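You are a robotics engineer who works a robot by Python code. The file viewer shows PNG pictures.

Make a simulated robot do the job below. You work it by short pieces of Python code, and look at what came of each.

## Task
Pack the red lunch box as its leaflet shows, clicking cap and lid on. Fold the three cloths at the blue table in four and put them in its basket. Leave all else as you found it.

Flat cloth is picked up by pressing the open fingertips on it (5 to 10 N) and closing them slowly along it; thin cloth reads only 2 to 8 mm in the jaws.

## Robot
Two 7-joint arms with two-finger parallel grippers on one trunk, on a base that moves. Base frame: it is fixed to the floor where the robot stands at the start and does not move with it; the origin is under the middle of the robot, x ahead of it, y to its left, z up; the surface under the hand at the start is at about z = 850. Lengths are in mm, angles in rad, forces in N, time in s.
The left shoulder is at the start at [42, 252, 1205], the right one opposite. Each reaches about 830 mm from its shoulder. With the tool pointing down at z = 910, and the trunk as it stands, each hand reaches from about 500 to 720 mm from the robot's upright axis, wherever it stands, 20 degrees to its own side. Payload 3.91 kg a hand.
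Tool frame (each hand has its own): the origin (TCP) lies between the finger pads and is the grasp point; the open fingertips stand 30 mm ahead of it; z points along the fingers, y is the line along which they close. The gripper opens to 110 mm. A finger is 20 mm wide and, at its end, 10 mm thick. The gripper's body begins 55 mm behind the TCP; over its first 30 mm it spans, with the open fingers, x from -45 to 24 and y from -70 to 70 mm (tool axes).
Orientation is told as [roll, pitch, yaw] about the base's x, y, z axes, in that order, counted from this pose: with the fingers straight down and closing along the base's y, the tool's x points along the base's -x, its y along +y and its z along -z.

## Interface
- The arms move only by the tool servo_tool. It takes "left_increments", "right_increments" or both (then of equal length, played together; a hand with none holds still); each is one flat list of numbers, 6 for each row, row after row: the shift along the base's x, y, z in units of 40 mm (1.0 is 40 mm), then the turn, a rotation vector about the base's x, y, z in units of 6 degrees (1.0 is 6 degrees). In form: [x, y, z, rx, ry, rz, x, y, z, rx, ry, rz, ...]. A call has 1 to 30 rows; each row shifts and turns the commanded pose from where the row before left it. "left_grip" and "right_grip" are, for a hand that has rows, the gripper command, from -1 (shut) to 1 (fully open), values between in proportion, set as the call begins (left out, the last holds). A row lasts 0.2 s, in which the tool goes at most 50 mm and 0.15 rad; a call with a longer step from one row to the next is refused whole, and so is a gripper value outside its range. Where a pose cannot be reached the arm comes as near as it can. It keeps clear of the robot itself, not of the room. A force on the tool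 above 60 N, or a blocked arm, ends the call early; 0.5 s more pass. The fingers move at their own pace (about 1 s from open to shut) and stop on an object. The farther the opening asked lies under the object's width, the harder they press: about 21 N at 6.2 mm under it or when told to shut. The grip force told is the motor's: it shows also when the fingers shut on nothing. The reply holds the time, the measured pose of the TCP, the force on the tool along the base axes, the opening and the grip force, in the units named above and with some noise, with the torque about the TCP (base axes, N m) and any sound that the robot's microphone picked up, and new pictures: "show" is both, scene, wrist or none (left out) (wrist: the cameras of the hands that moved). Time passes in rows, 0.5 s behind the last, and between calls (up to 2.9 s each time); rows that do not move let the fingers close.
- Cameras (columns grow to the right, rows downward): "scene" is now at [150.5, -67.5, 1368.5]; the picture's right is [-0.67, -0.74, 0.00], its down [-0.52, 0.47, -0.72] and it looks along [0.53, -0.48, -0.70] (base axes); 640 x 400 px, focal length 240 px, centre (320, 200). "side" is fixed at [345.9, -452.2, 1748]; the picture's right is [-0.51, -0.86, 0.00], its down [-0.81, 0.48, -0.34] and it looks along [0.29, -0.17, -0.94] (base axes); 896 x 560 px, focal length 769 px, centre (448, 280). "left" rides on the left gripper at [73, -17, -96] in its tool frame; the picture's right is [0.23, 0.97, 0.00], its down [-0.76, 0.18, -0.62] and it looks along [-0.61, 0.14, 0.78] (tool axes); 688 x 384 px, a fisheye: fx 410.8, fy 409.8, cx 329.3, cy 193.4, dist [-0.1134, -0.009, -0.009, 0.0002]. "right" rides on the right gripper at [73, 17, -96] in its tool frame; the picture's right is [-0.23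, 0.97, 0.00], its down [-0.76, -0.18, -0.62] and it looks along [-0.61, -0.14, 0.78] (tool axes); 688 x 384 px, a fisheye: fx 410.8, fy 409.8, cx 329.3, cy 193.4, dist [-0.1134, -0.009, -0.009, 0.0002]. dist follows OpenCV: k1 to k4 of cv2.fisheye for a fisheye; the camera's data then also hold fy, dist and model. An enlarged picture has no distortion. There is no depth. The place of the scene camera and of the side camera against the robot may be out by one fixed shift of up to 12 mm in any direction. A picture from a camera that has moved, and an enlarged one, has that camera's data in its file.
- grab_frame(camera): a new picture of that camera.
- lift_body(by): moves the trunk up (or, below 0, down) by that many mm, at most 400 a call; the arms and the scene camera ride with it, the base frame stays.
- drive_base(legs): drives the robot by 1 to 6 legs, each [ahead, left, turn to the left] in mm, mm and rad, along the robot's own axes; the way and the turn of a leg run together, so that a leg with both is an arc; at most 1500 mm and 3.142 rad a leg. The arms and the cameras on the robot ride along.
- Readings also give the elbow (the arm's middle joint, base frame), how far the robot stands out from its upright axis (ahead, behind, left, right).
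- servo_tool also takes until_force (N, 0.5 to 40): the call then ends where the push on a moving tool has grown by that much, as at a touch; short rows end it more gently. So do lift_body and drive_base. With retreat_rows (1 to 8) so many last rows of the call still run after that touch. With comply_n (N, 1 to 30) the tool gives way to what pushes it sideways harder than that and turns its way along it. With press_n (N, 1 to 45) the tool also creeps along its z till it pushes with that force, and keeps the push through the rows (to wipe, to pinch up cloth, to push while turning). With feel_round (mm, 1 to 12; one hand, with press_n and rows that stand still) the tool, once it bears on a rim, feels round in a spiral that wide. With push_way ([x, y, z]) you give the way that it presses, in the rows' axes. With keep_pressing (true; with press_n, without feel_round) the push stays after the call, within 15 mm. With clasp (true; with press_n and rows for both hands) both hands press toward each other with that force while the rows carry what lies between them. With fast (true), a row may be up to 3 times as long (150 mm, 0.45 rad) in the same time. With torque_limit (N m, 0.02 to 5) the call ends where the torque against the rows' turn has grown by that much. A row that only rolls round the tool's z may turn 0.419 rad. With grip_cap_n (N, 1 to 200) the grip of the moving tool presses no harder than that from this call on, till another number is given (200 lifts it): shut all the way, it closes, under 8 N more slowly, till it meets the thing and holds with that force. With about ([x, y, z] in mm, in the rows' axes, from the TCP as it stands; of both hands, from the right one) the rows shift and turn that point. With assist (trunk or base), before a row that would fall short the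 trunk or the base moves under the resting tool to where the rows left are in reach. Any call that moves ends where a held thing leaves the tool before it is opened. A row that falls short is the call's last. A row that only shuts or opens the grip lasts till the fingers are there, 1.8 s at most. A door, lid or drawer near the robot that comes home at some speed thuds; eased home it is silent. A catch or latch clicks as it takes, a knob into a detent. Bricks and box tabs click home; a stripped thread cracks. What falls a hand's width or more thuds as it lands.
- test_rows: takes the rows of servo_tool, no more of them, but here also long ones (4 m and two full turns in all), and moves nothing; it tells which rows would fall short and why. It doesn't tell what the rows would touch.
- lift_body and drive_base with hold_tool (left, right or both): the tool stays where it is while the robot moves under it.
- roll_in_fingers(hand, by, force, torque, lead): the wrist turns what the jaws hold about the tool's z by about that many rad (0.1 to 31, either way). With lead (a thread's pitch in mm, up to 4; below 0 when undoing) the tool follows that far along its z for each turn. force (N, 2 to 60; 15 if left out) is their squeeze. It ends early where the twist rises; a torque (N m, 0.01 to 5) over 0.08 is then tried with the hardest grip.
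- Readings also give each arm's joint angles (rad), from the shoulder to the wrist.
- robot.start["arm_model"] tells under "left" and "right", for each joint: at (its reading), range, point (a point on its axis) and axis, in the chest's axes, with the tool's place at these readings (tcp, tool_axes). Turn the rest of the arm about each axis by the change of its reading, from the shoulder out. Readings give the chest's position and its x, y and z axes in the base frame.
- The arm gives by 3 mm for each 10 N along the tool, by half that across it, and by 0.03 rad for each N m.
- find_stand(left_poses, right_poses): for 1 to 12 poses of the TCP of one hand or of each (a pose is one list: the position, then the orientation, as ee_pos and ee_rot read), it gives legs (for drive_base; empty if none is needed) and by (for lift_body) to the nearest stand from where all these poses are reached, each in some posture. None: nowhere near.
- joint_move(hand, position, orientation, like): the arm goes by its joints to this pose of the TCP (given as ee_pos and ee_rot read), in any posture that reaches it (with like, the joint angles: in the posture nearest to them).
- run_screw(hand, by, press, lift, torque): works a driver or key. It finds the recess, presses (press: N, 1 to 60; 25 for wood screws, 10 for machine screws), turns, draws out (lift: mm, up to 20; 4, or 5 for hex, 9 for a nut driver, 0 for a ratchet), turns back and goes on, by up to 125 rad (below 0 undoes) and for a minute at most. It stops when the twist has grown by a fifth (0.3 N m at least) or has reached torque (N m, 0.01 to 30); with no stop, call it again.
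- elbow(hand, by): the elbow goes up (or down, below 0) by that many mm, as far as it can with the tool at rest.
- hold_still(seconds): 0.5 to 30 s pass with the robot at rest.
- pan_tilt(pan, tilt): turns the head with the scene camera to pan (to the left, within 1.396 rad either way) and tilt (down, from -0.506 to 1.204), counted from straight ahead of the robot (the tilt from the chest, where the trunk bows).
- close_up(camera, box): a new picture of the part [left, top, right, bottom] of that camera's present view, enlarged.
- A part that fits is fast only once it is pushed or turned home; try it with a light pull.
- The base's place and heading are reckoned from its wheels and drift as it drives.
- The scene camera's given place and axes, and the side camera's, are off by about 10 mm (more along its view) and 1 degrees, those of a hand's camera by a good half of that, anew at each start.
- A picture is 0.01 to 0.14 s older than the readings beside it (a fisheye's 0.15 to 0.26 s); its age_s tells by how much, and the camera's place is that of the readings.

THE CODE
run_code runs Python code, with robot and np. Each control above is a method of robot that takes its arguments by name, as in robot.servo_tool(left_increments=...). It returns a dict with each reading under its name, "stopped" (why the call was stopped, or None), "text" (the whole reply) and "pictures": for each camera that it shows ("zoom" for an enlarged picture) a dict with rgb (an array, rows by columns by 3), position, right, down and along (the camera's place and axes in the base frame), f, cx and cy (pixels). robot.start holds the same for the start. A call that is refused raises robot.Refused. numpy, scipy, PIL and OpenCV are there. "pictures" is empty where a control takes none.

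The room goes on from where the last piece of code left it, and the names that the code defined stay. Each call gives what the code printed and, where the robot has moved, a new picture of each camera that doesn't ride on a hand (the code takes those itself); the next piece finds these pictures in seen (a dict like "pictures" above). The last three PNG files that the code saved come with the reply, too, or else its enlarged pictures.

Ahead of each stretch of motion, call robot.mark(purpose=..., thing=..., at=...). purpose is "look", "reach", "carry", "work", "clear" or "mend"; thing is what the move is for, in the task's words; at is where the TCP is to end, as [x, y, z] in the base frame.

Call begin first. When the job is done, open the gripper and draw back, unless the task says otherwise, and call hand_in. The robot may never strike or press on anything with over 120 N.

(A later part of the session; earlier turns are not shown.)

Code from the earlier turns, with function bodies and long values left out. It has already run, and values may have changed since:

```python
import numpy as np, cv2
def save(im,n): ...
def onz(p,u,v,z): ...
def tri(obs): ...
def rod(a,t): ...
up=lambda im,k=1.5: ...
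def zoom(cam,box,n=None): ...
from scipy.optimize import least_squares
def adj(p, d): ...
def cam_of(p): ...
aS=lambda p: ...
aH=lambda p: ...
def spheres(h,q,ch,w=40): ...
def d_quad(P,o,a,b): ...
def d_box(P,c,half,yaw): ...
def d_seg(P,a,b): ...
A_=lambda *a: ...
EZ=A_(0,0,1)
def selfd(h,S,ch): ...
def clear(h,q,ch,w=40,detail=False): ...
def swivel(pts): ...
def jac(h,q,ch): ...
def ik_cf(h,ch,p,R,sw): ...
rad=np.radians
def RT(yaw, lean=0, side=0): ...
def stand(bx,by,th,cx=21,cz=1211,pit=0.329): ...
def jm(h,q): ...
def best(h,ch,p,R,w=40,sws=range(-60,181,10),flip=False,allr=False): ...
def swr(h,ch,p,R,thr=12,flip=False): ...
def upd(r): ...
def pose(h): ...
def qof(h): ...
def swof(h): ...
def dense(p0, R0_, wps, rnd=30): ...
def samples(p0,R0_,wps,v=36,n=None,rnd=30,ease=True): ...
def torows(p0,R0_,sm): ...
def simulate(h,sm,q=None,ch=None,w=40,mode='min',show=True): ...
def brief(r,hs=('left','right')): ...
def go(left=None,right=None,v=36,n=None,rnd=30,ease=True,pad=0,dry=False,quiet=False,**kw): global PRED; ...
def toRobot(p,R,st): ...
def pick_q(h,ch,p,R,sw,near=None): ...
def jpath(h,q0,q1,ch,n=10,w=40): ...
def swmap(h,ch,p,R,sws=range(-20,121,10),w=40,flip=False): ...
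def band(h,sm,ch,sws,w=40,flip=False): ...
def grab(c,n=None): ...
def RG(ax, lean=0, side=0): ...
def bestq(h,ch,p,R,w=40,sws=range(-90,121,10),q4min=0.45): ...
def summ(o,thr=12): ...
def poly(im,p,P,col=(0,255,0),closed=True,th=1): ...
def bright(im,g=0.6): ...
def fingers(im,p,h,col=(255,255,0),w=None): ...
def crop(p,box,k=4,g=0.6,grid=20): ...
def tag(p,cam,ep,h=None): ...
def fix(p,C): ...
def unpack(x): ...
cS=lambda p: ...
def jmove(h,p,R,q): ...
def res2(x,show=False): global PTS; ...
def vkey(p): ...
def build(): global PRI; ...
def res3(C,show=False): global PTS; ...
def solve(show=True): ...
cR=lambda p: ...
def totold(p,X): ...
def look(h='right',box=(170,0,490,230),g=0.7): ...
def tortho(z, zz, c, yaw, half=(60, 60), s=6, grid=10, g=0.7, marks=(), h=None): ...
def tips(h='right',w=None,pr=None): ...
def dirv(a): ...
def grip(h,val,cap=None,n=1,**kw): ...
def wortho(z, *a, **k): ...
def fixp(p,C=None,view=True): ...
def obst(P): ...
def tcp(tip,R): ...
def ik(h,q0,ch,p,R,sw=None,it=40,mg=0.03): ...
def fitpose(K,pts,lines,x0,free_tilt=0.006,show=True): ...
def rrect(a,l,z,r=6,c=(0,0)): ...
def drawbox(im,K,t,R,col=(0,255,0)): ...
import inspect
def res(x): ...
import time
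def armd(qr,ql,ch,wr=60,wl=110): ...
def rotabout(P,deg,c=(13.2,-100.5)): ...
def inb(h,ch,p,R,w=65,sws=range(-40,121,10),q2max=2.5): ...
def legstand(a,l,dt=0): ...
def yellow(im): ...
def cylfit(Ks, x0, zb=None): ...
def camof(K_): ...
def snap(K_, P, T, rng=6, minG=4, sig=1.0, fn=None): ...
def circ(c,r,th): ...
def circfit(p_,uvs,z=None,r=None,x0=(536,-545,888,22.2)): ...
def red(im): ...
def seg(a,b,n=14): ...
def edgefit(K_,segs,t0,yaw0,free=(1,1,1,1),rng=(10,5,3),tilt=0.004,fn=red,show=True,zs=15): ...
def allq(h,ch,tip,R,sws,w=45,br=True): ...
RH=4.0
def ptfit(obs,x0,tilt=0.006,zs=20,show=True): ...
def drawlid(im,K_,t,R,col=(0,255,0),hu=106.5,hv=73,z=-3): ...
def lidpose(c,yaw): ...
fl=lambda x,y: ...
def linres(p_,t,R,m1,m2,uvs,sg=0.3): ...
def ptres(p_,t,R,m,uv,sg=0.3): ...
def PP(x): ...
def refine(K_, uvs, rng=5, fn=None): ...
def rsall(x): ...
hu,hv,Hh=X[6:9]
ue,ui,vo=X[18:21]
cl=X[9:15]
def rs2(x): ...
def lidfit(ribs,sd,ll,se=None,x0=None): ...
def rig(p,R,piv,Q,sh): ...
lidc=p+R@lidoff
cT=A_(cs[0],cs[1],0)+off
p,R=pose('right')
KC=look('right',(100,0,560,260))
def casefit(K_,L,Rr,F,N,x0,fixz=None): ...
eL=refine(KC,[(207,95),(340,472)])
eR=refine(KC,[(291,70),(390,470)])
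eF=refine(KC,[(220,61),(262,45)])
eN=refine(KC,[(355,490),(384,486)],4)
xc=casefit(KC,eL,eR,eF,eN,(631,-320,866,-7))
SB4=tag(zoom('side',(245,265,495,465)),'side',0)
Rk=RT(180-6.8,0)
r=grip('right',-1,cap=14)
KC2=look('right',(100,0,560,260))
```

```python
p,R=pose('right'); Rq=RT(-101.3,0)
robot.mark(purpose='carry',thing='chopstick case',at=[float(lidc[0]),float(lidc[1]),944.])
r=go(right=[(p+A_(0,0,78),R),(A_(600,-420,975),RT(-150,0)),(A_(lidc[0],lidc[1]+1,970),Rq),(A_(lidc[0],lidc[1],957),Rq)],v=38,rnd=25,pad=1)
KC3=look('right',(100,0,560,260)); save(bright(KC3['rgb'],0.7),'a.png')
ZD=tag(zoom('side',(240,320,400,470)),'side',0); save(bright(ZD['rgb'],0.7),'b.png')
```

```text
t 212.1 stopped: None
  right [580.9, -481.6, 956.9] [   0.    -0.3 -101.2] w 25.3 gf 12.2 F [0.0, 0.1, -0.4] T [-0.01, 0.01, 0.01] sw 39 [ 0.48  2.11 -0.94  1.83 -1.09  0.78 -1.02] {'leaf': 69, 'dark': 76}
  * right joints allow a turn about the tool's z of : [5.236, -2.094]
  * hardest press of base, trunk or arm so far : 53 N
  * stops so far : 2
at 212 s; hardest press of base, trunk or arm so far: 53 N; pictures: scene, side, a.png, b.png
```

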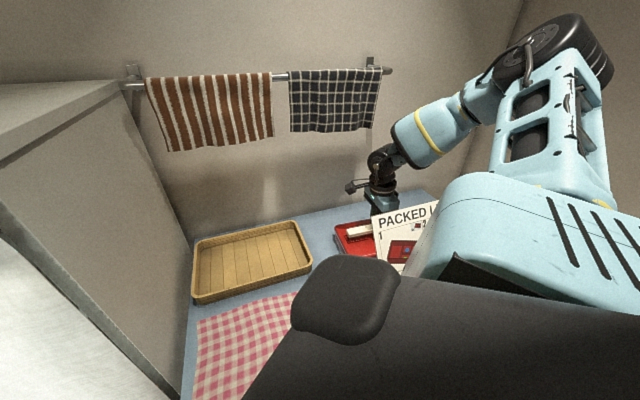

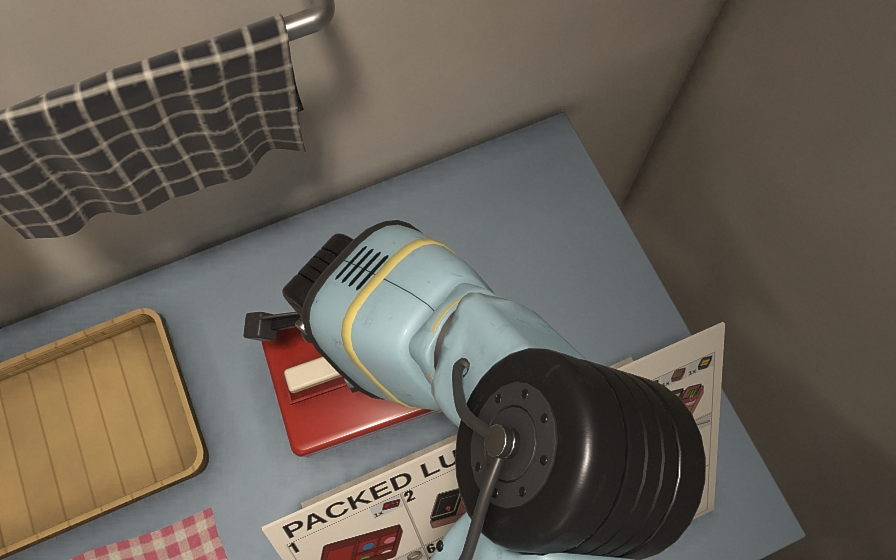

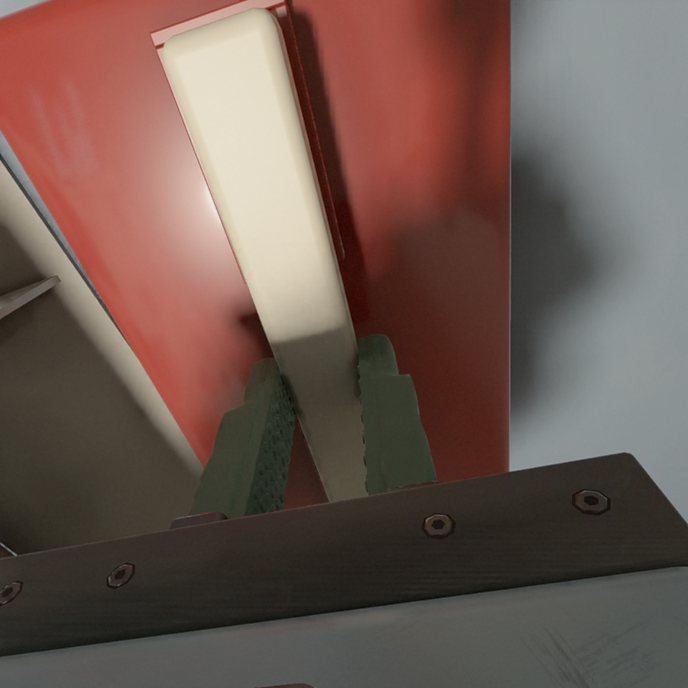

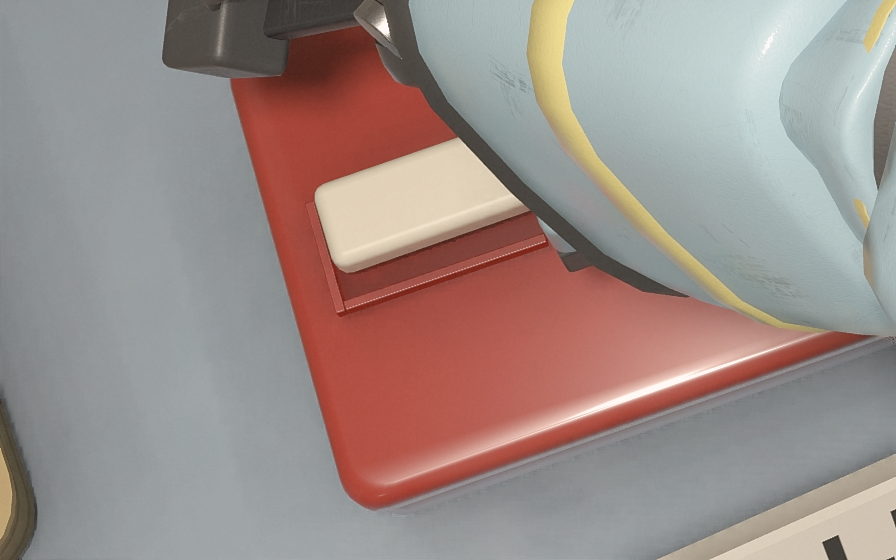

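```python
KZ=look('right',(200,0,400,150)); save(bright(KZ['rgb'],0.7),'a.png')
p_=camof(KC3)
eL=refine(KC2,[(168,70),(268,350)]);eR=refine(KC2,[(284,40),(355,325)]);eF=refine(KC2,[(180,33),(245,10)])
def casefit2(K_,L,Rr,F,x0,hw=13.4,hl=90.4):
    p_=camof(K_)
    def rs(x):
        t,R=PP([x[0],x[1],x[2],x[3],x[4],x[5]])
        e=linres(p_,t,R,(0,hw,-1.5),(1,hw,-1.5),L)+linres(p_,t,R,(0,-hw,-2),(1,-hw,-2),Rr)+linres(p_,t,R,(hl,0,-2),(hl,1,-2),F)
        return np.array(e+[(x[2]-x0[2])/1.0,x[4]/0.004,x[5]/0.004])
    s=least_squares(rs,list(x0)+[0,0],x_scale=[1,1,1,1,.01,.01]); print(s.x.round(1),np.abs(s.fun).max().round(1)); return s.x
xc2=casefit2(KC2,eL,eR,eF,(628,-319,867.6,-7))
p0,R0_=KC2['pose']; caseoff=R0_.T@(xc2[:3]-p0); caseR=R0_.T@rod(EZ,rad(xc2[3])); print(caseoff)
p,R=pose('right'); cnow=p+R@caseoff; Rn=R@caseR; ycase=np.degrees(np.arctan2(Rn[1,0],Rn[0,0])); print('case now',cnow,ycase)
en=refine(KC3,[(10,148),(190,443)],6,fn=red); ef=refine(KC3,[(511,10),(510,460)],6,fn=red); ee=refine(KC3,[(4,21),(60,3)],6,fn=red)
rl=refine(KC3,[(156,48),(240,278)],3); rr=refine(KC3,[(290,10),(342,250)],3); re_=refine(KC3,[(158,32),(235,4)],3)
def rs(x):
    t,R=PP(x)
    e=linres(p_,t,R,(0,hv-0.8,-3),(1,hv-0.8,-3),en,0.5)+linres(p_,t,R,(0,-hv+0.8,-3),(1,-hv+0.8,-3),ef,0.5)+linres(p_,t,R,(hu-0.3,0,-4),(hu-0.3,1,-4),ee,0.7)
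    e+=linres(p_,t,R,(0,vo-.2,RH),(1,vo-.2,RH),rl)+linres(p_,t,R,(0,-vo+.2,RH),(1,-vo+.2,RH),rr)+linres(p_,t,R,(ue,0,RH),(ue,1,RH),re_)
    return np.array(e+[x[4]/0.015,x[5]/0.015])
s=least_squares(rs,[580,-481,910,78.5,0,0],x_scale=[1,1,1,1,.01,.01],loss='soft_l1'); xl=s.x; print(xl.round(2),s.fun.round(1))
tl,Rl2=PP(xl); print('case in lid',Rl2.T@(cnow-tl),'dyaw',ycase-xl[3])
im=bright(KC3['rgb'],0.7).copy(); drawlid(im,KC3,tl,Rl2); save(im,'b.png')
```

```text
[ 627.9 -318.6  867.3   -7.2   -0.     0. ] 2.8
[-0.43181527 -0.41264251 22.64113893]
case now [ 580.38947973 -482.05462551  934.26130315] 78.69739303597365
[ 5.7740e+02 -4.8084e+02  9.0444e+02  7.8810e+01  1.0000e-02  0.0000e+00] [ 0.2  0.2  0.   0.2  0.2 -0.  -0.4 -0.2 -0.  -0.6  0.1 -0.1 -0.1 -0.3
 -2.  -0.3 -0.2  0.  -1.8 -2.  -1.1  1.1  1.2  1.1  1.3  0.1  0.1  0.1
  0.1  0.1  0.9  0. ]
case in lid [-0.22723583 -3.0653386  29.8400947 ] dyaw -0.11752846608423795
at 212 s; hardest press of base, trunk or arm so far: 53 N; pictures: a.png, b.png
```

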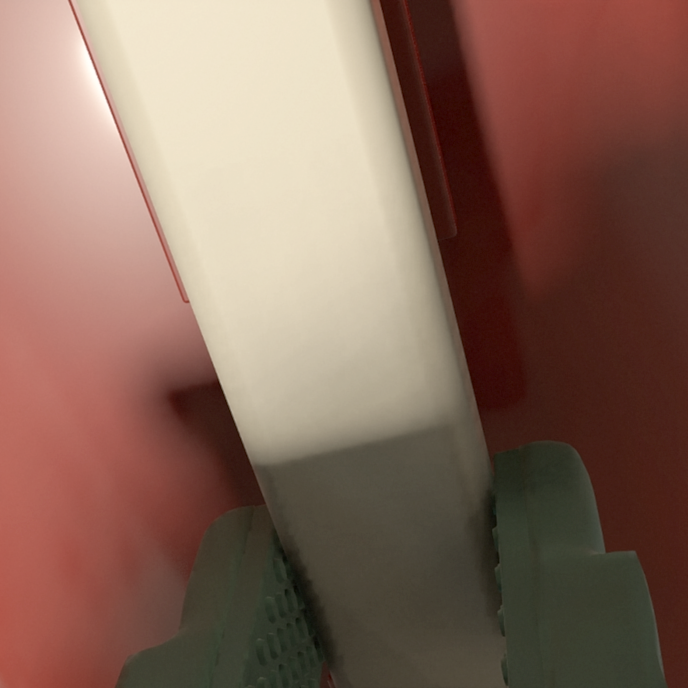

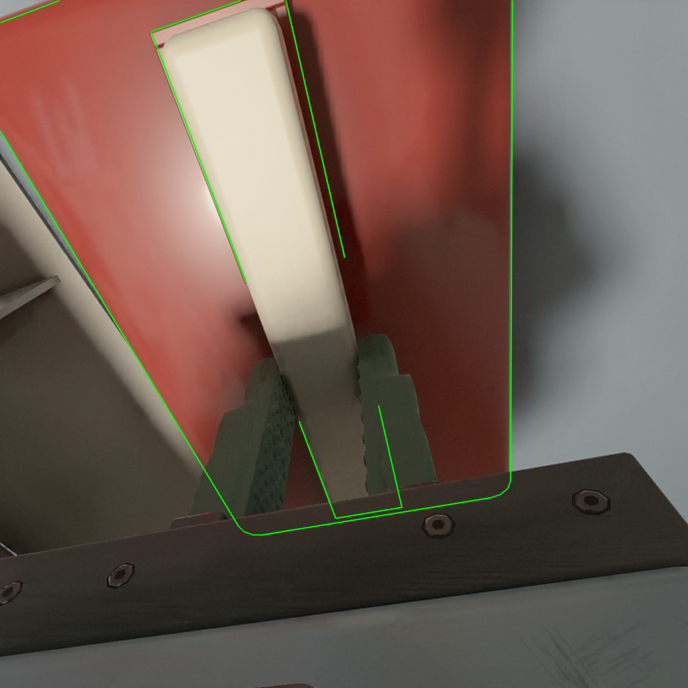

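```python
p,R=pose('right'); d=Rl2@A_(0.2,3.3,0); d[2]=0
Rt=rod(EZ,rad(0.1))@R
r=go(right=[(p+d+A_(0,0,-8),Rt),(p+d+A_(0,0,-22),Rt)],n=7,ease=False,rnd=3,until_force=3,pad=1); print(r.get('heard'),pose('right')[0]-p)
KC4=look('right',(100,0,560,260)); save(bright(KC4['rgb'],0.7),'a.png')
ZD=tag(zoom('side',(240,320,400,470)),'side',0); save(bright(ZD['rgb'],0.7),'b.png')
Z1=tag(zoom('left',(140,215,240,315)),'left',0); save(bright(Z1['rgb'][::-1,::-1].copy(),0.7),'c.png')
```

```text
t 213.9 stopped: stopped in row 7 (right hand): the force on the tool changed by as much as was asked; the commanded pose now lies on the row's line, as far along as the tool got
  right [577.8, -479.9, 943.6] [ 1.000e-01 -3.000e-01 -1.013e+02] w 25.3 gf 11.6 F [-0.1, 0.0, -0.2] T [0.01, -0.02, 0.0] sw 38 [ 0.46  2.09 -0.95  1.84 -1.11  0.75 -1.  ] {'leaf': 60}
  * right joints allow a turn about the tool's z of : [5.411, -2.094]
  * hardest press of base, trunk or arm so far : 53 N
  * stops so far : 2
  * stopped in row 7 (right hand) : the force on the tool changed by as much as was asked; the commanded pose now lies on the row's line, as far along as the tool got
None [ -3.1   1.7 -13.3]
at 214 s; hardest press of base, trunk or arm so far: 53 N; pictures: scene, side, a.png, b.png, c.png
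```

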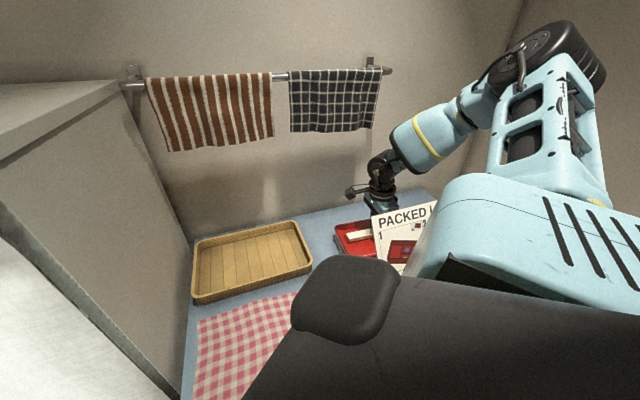

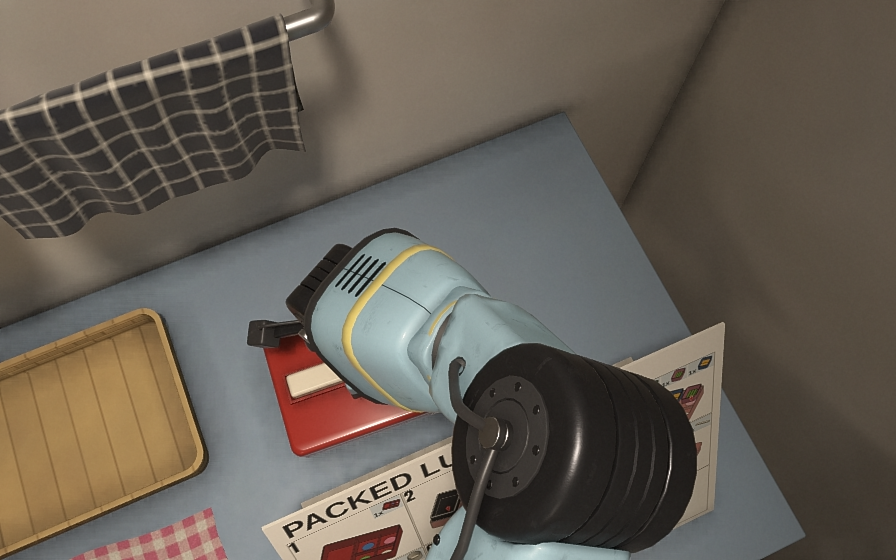

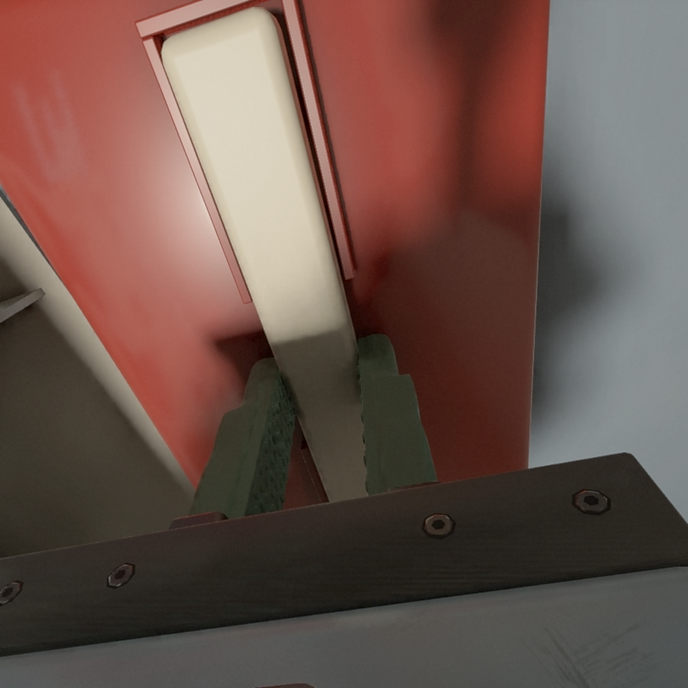

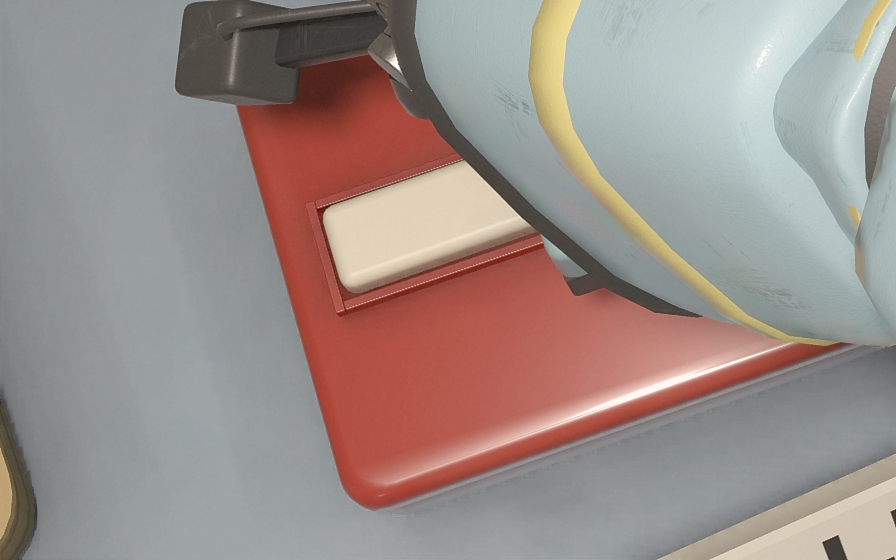

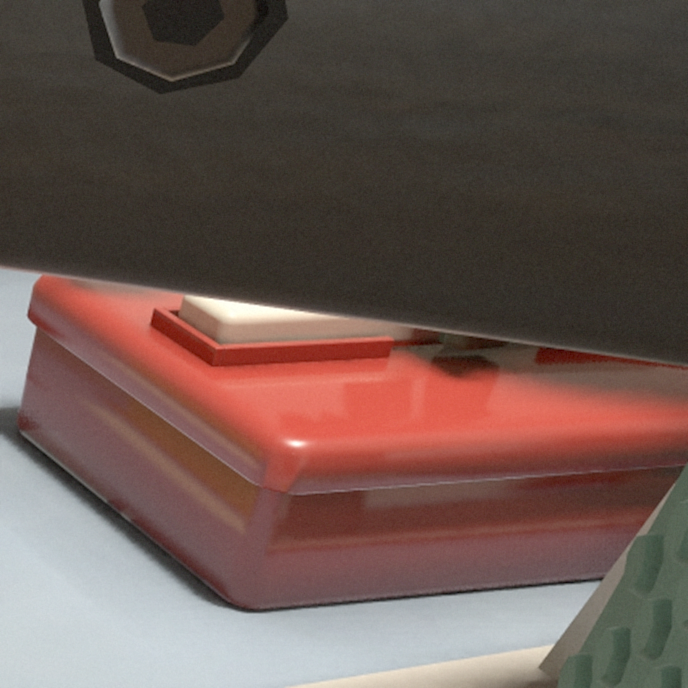

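```python
p_=camof(KC4); p,R=pose('right'); cnow=p+R@caseoff; Rn=R@caseR; ycase=np.degrees(np.arctan2(Rn[1,0],Rn[0,0]))
en=refine(KC4,[(10,208),(185,490)],6,fn=red); ef=refine(KC4,[(549,10),(529,460)],6,fn=red)
rl=refine(KC4,[(146,48),(241,295)],3); rr=refine(KC4,[(299,10),(353,270)],3); re_=refine(KC4,[(142,21),(200,1)],3)
def rs(x):
    t,R=PP(x)
    e=linres(p_,t,R,(0,hv-0.8,-3),(1,hv-0.8,-3),en,0.5)+linres(p_,t,R,(0,-hv+0.8,-3),(1,-hv+0.8,-3),ef,0.5)
    e+=linres(p_,t,R,(0,vo-.2,RH),(1,vo-.2,RH),rl)+linres(p_,t,R,(0,-vo+.2,RH),(1,-vo+.2,RH),rr)+linres(p_,t,R,(ue,0,RH),(ue,1,RH),re_)
    e+=ptres(p_,t,R,(ui,vo,RH),(244,304),0.6)+ptres(p_,t,R,(ui,-vo,RH),(354,277),0.6)
    return np.array(e+[x[4]/0.015,x[5]/0.015])
s=least_squares(rs,[580,-481,910,78.5,0,0],x_scale=[1,1,1,1,.01,.01],loss='soft_l1'); xl=s.x; print(xl.round(2),s.fun.round(1))
tl,Rl2=PP(xl); print('case in lid',Rl2.T@(cnow-tl),'dyaw',ycase-xl[3])
ZD2=tag(zoom('side',(270,355,350,415)),'side',0); save(bright(ZD2['rgb'],0.7),'b.png')
KZ=look('right',(170,0,300,100)); save(bright(KZ['rgb'],0.7),'a.png')
```

```text
[ 576.78 -479.97  910.71   78.33   -0.     -0.  ] [-0.3  0.2  0.2 -0.  -0.3  0.4  0.2  0.1 -0.  -0.2 -0.1  0.4  1.  -0.4
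 -0.3 -0.5 -0.5 -0.2  0.1  0.5  0.  -0.  -0.  -0.  -0.  -0.2 -0.5  0.2
  0.4  0.1 -0.1 -0.3 -0.1]
case in lid [-0.30721655 -0.63044011 10.24887104] dyaw 0.250261425687782
at 214 s; hardest press of base, trunk or arm so far: 53 N; pictures: b.png, a.png
```

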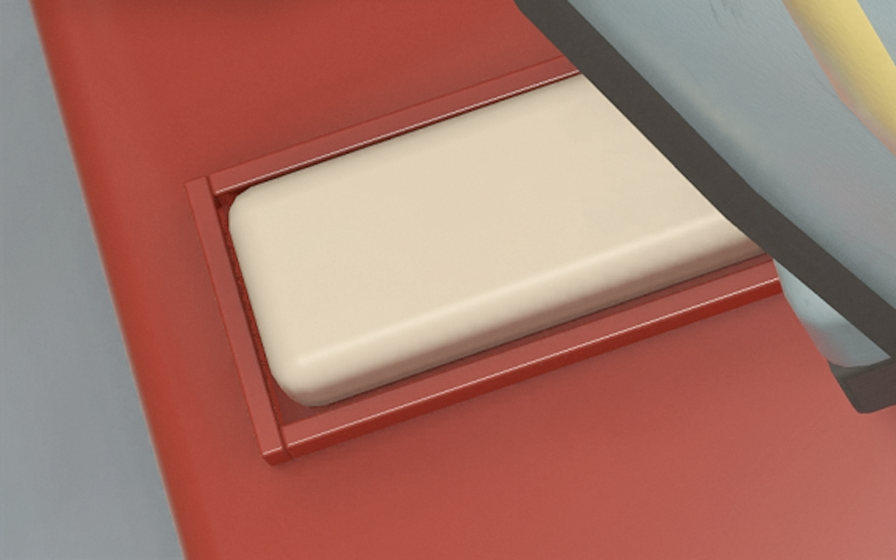

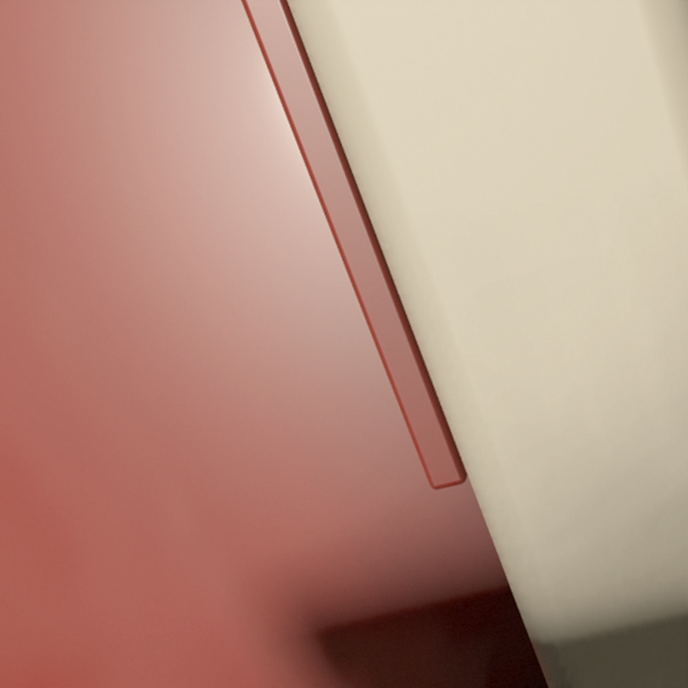

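```python
p,R=pose('right')
robot.mark(purpose='clear',thing='chopstick case',at=[float(x) for x in p+A_(0,0,45)])
r=grip('right',40/55-1,cap=200)
r=go(right=[(p+A_(0,8,45),R)],n=3,pad=1)
KC5=look('right',(100,0,560,260)); save(bright(KC5['rgb'],0.7),'a.png')
SCa=tag(zoom('scene',(170,200,400,400)),'scene',0); save(bright(SCa['rgb'],0.8),'b.png')
GLa=tag(zoom('left',(110,0,490,300)),'left',0); save(bright(GLa['rgb'],0.8),'c.png')
```

```text
t 214.4 stopped: None
  right [577.8, -480.0, 943.6] [ 1.000e-01 -2.000e-01 -1.009e+02] w 40.2 gf 0.1 F [-0.1, 0.1, 0.0] T [-0.02, -0.01, 0.0] sw 38 [ 0.46  2.09 -0.95  1.84 -1.11  0.75 -1.  ] {'leaf': 60}
  * left_mean force : [0.39, -0.1, -0.09]
  * right_mean force : [-0.08, 0.03, 0.0]
  * right joints allow a turn about the tool's z of : [5.411, -2.094]
  * hardest press of base, trunk or arm so far : 53 N
  * stops so far : 2
t 215.4 stopped: None
  right [576.6, -472.2, 988.3] [ 1.000e-01 -2.000e-01 -1.015e+02] w 40.2 gf 0.1 F [0.0, 0.0, -0.2] T [0.0, 0.01, 0.0] sw 40 [ 0.51  2.17 -0.92  1.88 -1.05  0.83 -1.01] {'leaf': 78, 'dark': 77}
  * right joints allow a turn about the tool's z of : [4.887, -2.094]
  * hardest press of base, trunk or arm so far : 53 N
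  * stops so far : 2
at 215 s; hardest press of base, trunk or arm so far: 53 N; pictures: scene, side, a.png, b.png, c.png
```

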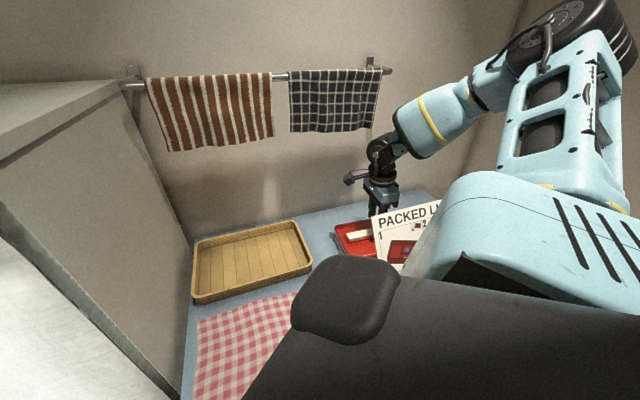

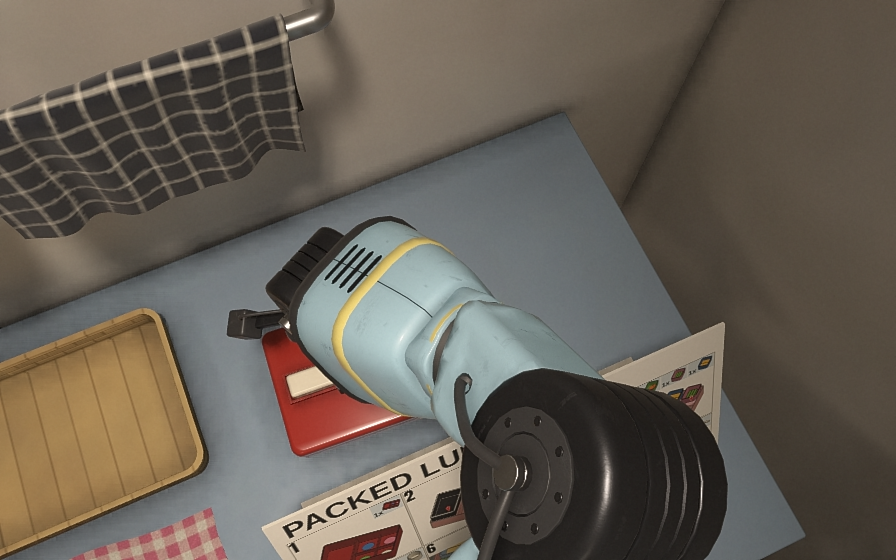

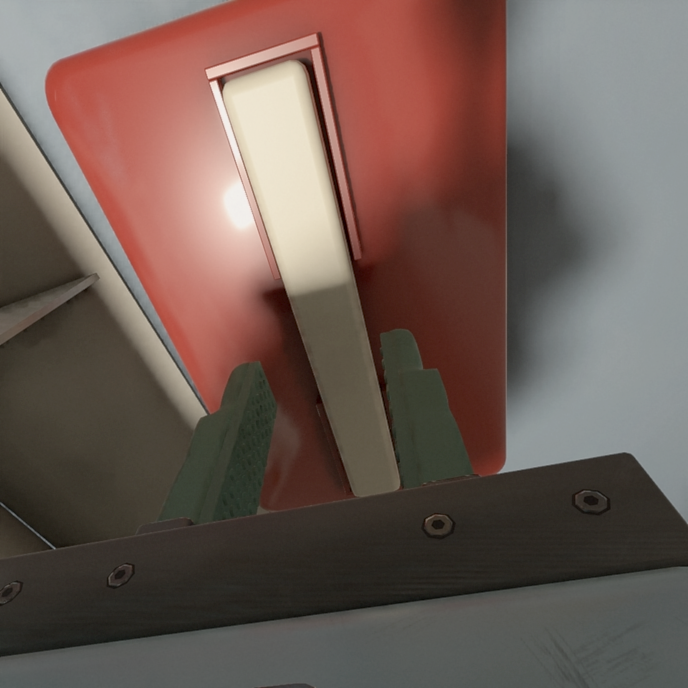

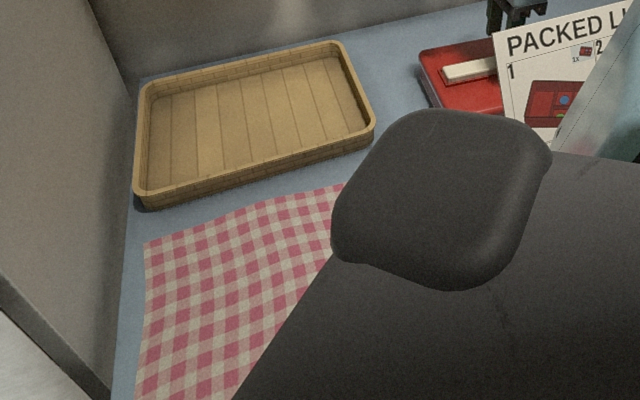

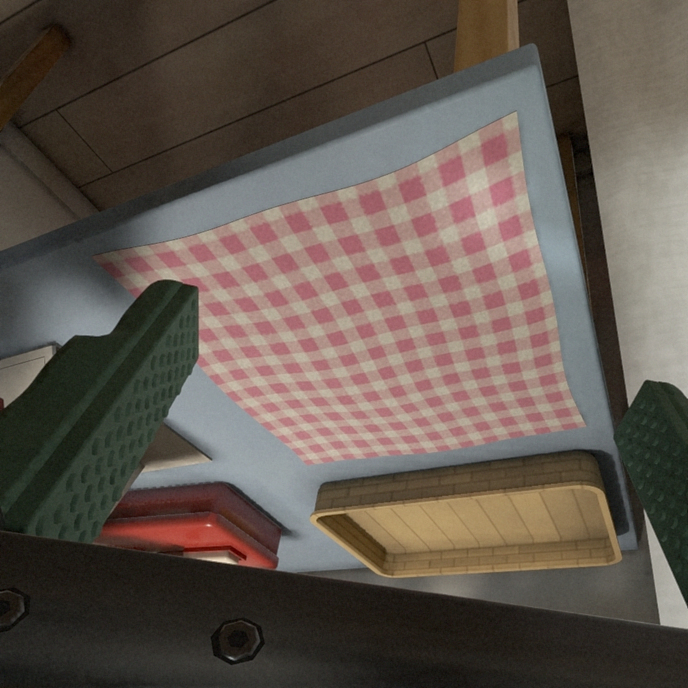

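```python
for nm,c_ in(('raw',np.zeros(6)),('fit',cl)):
    pg=adj(GLa,c_); print(nm,[(n,onz(pg,*uv,855).round()[:2].tolist()) for n,uv in dict(NL=(518,112),NR=(94,257),FR=(307,464),FL=(586,427),tabNL=(538,74),leafc=(212,458)).items()])
ps_=camof(SCa); print('scene',[(n,onz(ps_,*uv,z).round()[:2].tolist()) for n,(uv,z) in dict(FL=((144,243),855),FR=((343,184),855),bNL=((135,195),895),bNR=((377,128),895),bFR=((337,40),895),bFL=((138,86),895)).items()])
SDn=tag(grab('side'),'side',0); pd_=camof(SDn); print('side',[(n,onz(pd_,*uv,z).round()[:2].tolist()) for n,(uv,z) in dict(FR=((211,508),857),bNR=((207,470),897),bFR=((158,307),897),leafc=((300,503),857)).items()])
ZR1=tag(zoom('scene',(120,50,290,160)),'scene',0); save(bright(ZR1['rgb'],0.8),'a.png')
ZR2_=tag(zoom('scene',(260,45,410,145)),'scene',0); save(bright(ZR2_['rgb'],0.7),'b.png')
ZR3_=tag(zoom('side',(0,0,400,250)),'side',0); save(bright(ZR3_['rgb'],0.7),'c.png')
```

```text
raw [('NL', [285.0, 62.0]), ('NR', [255.0, -218.0]), ('FR', [536.0, -256.0]), ('FL', [568.0, 24.0]), ('tabNL', [272.0, 76.0]), ('leafc', [490.0, -347.0])]
fit [('NL', [289.0, 42.0]), ('NR', [260.0, -221.0]), ('FR', [531.0, -260.0]), ('FL', [566.0, 7.0]), ('tabNL', [277.0, 55.0]), ('leafc', [484.0, -344.0])]
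scene [('FL', [565.0, 39.0]), ('FR', [537.0, -199.0]), ('bNL', [604.0, 36.0]), ('bNR', [570.0, -264.0]), ('bFR', [769.0, -281.0]), ('bFL', [798.0, 25.0])]
side [('FR', [530.0, -255.0]), ('bNR', [561.0, -276.0]), ('bFR', [762.0, -304.0]), ('leafc', [485.0, -344.0])]
at 215 s; hardest press of base, trunk or arm so far: 53 N; pictures: a.png, b.png, c.png
```

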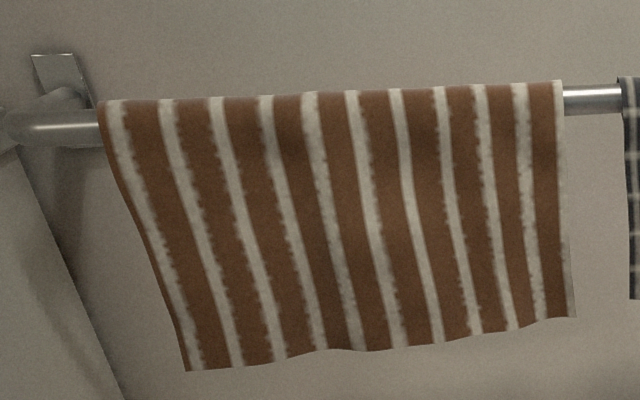

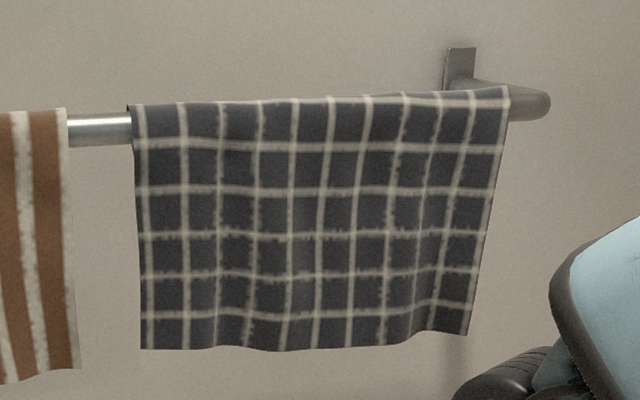

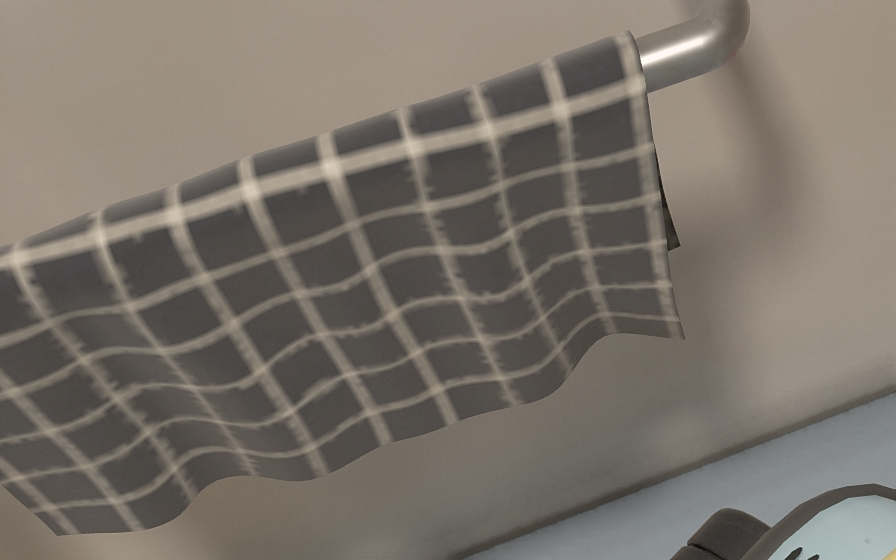

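```python
a_,b_,c_=camof(ZR1),camof(ZR2_),camof(ZR3_)
for n,ob in dict(hemR=[(b_,468,336),(c_,685,338)],hemL=[(b_,141,349),(c_,58,534)],topR=[(b_,505,96),(c_,634,82)],line2R=[(b_,495,148),(c_,644,148)],line2_2=[(b_,184,144),(c_,50,318)],top2=[(b_,182,104),(c_,20,255)],top5=[(b_,294,103),(c_,250,187)]).items():
    try: print(n,tri(ob))
    except Exception as e: print(n,e)
```

```text
hemR (array([ 694.6, -510.7, 1189.5]), array([7.7, 7.7]))
hemL (array([ 725.4, -283.5, 1204.3]), array([7.4, 7.4]))
topR (array([ 695.7, -519.2, 1334.4]), array([9.8, 9.8]))
line2R (array([ 694.2, -515.6, 1306.1]), array([9.9, 9.9]))
line2_2 (array([ 729.7, -328.1, 1311.1]), array([16.8, 16.8]))
top2 (array([ 739. , -331.9, 1330. ]), array([17.2, 17.2]))
top5 (array([ 728.8, -399. , 1329. ]), array([17.2, 17.2]))
at 215 s; hardest press of base, trunk or arm so far: 53 N; pictures: none, as the robot has not moved
```

```python
print(np.round(robot.start['arm_model']['left']['range'],2))
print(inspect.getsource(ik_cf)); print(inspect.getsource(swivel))
PK=dict(NL=A_(287,50,855),NR=A_(258,-219,855),FR=A_(534,-255,855),FL=A_(567,15,855))
cy=-7.2; cx_=dirv(cy); cy_=dirv(cy+90); print(cx_,cy_)
def bq(h,ch,tip,R,w=40,sws=range(-60,131,10),br=None):
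    out=[]; p=tcp(np.array(tip,float),R)
    for sw in sws:
        for q in ik_cf(h,ch,p,R,rad(sw if h=='right' else -sw)):
            if jm(h,q)<0.06 or q[3]<0.45: continue
            if br is not None and (q[1]>1.57)!=br: continue
            out.append((clear(h,q,ch,w),sw,q)); break
    return out
t0=time.time()
for st in[(13,-100,0),(13,-100,-15),(-60,-100,0),(-60,-100,-15),(-60,-100,15),(-120,-100,-6),(13,-100,15)]:
    ch=stand(*st); print(st)
    for dL in(25,55):
        tipF=PK['FL']-22*cx_-dL*cy_; tipN=PK['NL']+5*cx_-dL*cy_
        print('  L far ',dL,[(yw,ln,summ(bq('left',ch,tipF,RT(yw,ln)),25).strip()) for yw,ln in[(83,0),(83,12),(83,25),(-7,10),(-7,25)]])
        print('  L near',dL,[(yw,ln,summ(bq('left',ch,tipN,RT(yw,ln)),25).strip()) for yw,ln in[(83,0),(83,12),(83,25),(-7,10),(-7,25)]])
    tipF=PK['FR']-22*cx_+25*cy_; tipN=PK['NR']+5*cx_+25*cy_
    print('  R far ',[(yw,ln,summ(bq('right',ch,tipF,RT(yw,ln)),25).strip()) for yw,ln in[(83,0),(83,12),(-97,0),(-97,-12),(-7,10),(-7,25)]])
    print('  R near',[(yw,ln,summ(bq('right',ch,tipN,RT(yw,ln)),25).strip()) for yw,ln in[(83,0),(83,12),(-97,0),(-97,-12),(-7,10),(-7,25)]])
print(time.time()-t0)
```

```text
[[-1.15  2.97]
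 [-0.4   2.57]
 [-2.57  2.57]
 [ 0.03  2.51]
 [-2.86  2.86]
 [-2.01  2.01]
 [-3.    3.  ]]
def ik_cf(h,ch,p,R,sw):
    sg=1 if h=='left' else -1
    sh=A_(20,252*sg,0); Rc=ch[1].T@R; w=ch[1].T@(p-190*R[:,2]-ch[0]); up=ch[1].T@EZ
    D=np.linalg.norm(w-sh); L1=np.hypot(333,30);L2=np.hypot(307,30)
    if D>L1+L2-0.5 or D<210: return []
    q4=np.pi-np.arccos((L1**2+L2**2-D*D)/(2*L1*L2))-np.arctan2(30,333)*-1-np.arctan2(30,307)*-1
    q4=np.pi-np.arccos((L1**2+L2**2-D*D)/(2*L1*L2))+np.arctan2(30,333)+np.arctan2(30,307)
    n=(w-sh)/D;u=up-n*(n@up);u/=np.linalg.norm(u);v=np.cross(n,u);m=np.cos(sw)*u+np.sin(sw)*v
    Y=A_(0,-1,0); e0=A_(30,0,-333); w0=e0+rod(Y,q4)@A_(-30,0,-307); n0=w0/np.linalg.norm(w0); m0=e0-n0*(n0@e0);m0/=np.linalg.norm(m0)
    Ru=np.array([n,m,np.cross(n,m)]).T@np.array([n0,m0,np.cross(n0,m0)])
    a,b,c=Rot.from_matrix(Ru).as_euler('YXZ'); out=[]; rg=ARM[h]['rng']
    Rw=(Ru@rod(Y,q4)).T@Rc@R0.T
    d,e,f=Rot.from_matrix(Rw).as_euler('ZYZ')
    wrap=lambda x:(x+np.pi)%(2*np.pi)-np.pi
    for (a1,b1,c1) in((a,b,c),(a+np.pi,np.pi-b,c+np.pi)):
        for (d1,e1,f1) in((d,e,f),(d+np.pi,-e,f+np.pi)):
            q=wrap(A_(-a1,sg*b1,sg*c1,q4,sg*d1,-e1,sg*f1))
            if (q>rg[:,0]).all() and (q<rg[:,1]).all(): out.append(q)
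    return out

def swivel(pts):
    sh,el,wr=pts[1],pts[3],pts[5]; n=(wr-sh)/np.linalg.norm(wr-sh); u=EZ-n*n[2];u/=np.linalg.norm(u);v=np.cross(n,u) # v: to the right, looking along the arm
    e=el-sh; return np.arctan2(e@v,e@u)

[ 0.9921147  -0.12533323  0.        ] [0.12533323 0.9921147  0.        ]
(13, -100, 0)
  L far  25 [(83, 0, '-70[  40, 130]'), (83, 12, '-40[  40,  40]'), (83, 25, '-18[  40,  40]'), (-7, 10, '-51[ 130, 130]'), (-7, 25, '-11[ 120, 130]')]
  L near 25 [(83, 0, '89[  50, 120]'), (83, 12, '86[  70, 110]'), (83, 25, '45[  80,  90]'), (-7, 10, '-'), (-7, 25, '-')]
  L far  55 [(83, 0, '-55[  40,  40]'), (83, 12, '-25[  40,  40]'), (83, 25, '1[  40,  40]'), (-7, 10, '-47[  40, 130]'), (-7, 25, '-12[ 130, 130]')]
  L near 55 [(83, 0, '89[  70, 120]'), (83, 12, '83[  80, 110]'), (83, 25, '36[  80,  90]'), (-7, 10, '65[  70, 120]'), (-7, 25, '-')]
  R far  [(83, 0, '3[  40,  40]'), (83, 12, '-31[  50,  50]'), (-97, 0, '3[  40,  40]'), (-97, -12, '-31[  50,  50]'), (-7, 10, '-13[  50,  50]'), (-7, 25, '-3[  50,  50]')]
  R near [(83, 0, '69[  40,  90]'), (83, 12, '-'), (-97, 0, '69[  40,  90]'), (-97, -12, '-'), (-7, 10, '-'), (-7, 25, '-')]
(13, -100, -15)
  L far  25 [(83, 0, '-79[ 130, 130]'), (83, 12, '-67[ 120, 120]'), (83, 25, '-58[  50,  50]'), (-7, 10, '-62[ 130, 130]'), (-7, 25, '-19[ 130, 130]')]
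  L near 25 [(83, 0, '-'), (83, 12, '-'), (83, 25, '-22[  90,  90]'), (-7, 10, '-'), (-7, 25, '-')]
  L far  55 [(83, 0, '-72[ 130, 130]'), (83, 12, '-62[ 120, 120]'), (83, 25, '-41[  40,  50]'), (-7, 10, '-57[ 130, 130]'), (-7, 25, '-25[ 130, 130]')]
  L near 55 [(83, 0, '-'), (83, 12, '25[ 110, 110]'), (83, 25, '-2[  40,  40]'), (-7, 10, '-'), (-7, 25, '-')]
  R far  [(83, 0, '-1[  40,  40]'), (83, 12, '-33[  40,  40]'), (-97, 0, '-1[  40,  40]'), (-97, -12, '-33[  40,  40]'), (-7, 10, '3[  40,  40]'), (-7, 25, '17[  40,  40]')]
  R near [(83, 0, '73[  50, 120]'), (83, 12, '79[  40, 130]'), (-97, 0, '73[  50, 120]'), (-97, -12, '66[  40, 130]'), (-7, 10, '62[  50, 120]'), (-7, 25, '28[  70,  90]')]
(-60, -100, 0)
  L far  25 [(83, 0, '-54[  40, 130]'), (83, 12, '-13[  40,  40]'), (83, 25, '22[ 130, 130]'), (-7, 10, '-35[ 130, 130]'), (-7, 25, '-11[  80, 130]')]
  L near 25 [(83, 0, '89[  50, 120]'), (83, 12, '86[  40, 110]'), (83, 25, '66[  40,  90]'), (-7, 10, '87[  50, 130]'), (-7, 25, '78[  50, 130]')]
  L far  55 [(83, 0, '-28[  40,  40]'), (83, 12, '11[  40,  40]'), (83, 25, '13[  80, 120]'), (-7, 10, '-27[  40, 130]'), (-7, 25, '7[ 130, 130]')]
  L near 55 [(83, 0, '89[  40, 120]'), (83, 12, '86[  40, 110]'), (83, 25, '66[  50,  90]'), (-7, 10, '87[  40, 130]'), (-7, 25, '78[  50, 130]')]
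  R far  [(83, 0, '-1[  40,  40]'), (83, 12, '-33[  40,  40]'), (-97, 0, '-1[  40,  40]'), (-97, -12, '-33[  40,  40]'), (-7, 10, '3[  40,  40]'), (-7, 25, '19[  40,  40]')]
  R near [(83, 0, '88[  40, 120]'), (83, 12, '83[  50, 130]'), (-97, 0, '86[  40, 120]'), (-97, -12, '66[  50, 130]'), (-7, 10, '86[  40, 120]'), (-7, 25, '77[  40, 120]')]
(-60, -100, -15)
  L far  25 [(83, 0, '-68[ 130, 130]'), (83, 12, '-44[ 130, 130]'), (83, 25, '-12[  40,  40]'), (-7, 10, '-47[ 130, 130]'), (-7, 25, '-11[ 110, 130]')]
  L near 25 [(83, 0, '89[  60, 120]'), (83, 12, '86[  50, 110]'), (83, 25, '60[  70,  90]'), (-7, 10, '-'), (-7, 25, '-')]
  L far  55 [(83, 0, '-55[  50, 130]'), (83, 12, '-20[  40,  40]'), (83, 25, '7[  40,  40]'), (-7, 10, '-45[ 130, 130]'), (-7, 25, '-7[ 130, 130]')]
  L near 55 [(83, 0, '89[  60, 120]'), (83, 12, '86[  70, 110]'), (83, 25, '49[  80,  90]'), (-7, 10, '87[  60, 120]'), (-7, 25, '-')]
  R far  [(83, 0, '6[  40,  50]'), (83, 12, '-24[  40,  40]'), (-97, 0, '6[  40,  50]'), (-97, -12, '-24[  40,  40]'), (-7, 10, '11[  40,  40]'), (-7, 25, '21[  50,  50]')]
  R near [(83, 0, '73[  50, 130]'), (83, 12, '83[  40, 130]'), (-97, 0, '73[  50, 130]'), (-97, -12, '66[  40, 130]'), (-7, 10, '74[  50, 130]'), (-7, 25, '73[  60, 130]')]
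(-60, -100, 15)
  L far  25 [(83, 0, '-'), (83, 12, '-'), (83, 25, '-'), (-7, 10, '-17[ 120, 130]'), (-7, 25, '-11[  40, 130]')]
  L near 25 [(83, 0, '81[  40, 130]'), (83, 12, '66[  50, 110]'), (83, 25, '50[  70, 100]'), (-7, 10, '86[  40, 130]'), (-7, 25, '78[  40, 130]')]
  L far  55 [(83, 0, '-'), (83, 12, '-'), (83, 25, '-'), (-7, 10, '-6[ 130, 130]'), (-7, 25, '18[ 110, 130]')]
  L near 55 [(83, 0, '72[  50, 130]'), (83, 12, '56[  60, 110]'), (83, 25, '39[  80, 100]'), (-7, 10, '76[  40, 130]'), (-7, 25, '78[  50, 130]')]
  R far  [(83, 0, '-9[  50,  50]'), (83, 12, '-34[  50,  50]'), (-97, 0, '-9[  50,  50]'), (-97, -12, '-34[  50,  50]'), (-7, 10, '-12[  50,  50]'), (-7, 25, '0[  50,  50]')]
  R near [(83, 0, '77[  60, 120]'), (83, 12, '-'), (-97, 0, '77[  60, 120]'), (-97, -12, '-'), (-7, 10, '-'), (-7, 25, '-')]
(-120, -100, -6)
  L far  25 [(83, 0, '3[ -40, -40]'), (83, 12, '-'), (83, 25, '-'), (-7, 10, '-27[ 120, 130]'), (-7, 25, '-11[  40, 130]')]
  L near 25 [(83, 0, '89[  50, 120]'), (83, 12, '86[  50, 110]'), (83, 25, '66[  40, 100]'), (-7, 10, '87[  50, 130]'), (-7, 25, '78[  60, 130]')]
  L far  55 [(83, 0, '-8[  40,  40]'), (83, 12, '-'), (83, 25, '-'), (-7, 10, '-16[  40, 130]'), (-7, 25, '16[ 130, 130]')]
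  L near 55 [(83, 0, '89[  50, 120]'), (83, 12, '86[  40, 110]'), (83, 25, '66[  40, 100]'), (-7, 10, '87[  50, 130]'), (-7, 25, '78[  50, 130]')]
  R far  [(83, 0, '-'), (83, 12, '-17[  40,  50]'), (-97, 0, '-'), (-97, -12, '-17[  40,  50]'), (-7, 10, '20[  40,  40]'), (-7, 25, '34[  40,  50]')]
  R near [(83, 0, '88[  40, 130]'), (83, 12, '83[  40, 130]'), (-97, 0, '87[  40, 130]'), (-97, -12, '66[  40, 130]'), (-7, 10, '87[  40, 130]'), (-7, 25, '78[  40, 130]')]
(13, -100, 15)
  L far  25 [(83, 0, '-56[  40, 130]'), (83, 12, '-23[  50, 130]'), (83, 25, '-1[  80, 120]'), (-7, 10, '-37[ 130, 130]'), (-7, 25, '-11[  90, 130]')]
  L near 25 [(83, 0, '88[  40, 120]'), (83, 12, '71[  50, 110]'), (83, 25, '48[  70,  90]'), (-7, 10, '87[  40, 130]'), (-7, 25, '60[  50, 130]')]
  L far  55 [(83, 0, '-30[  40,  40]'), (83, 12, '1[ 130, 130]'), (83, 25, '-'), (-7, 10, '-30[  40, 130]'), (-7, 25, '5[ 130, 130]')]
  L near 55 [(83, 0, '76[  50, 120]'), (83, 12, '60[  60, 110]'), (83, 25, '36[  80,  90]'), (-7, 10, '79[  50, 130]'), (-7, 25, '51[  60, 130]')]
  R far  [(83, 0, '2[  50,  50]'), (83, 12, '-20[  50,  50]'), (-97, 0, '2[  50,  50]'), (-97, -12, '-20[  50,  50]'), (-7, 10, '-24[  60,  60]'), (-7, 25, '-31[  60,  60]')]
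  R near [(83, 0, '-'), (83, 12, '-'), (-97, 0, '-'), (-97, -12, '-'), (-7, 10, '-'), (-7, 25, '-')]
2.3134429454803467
at 215 s; hardest press of base, trunk or arm so far: 53 N; pictures: none, as the robot has not moved
```

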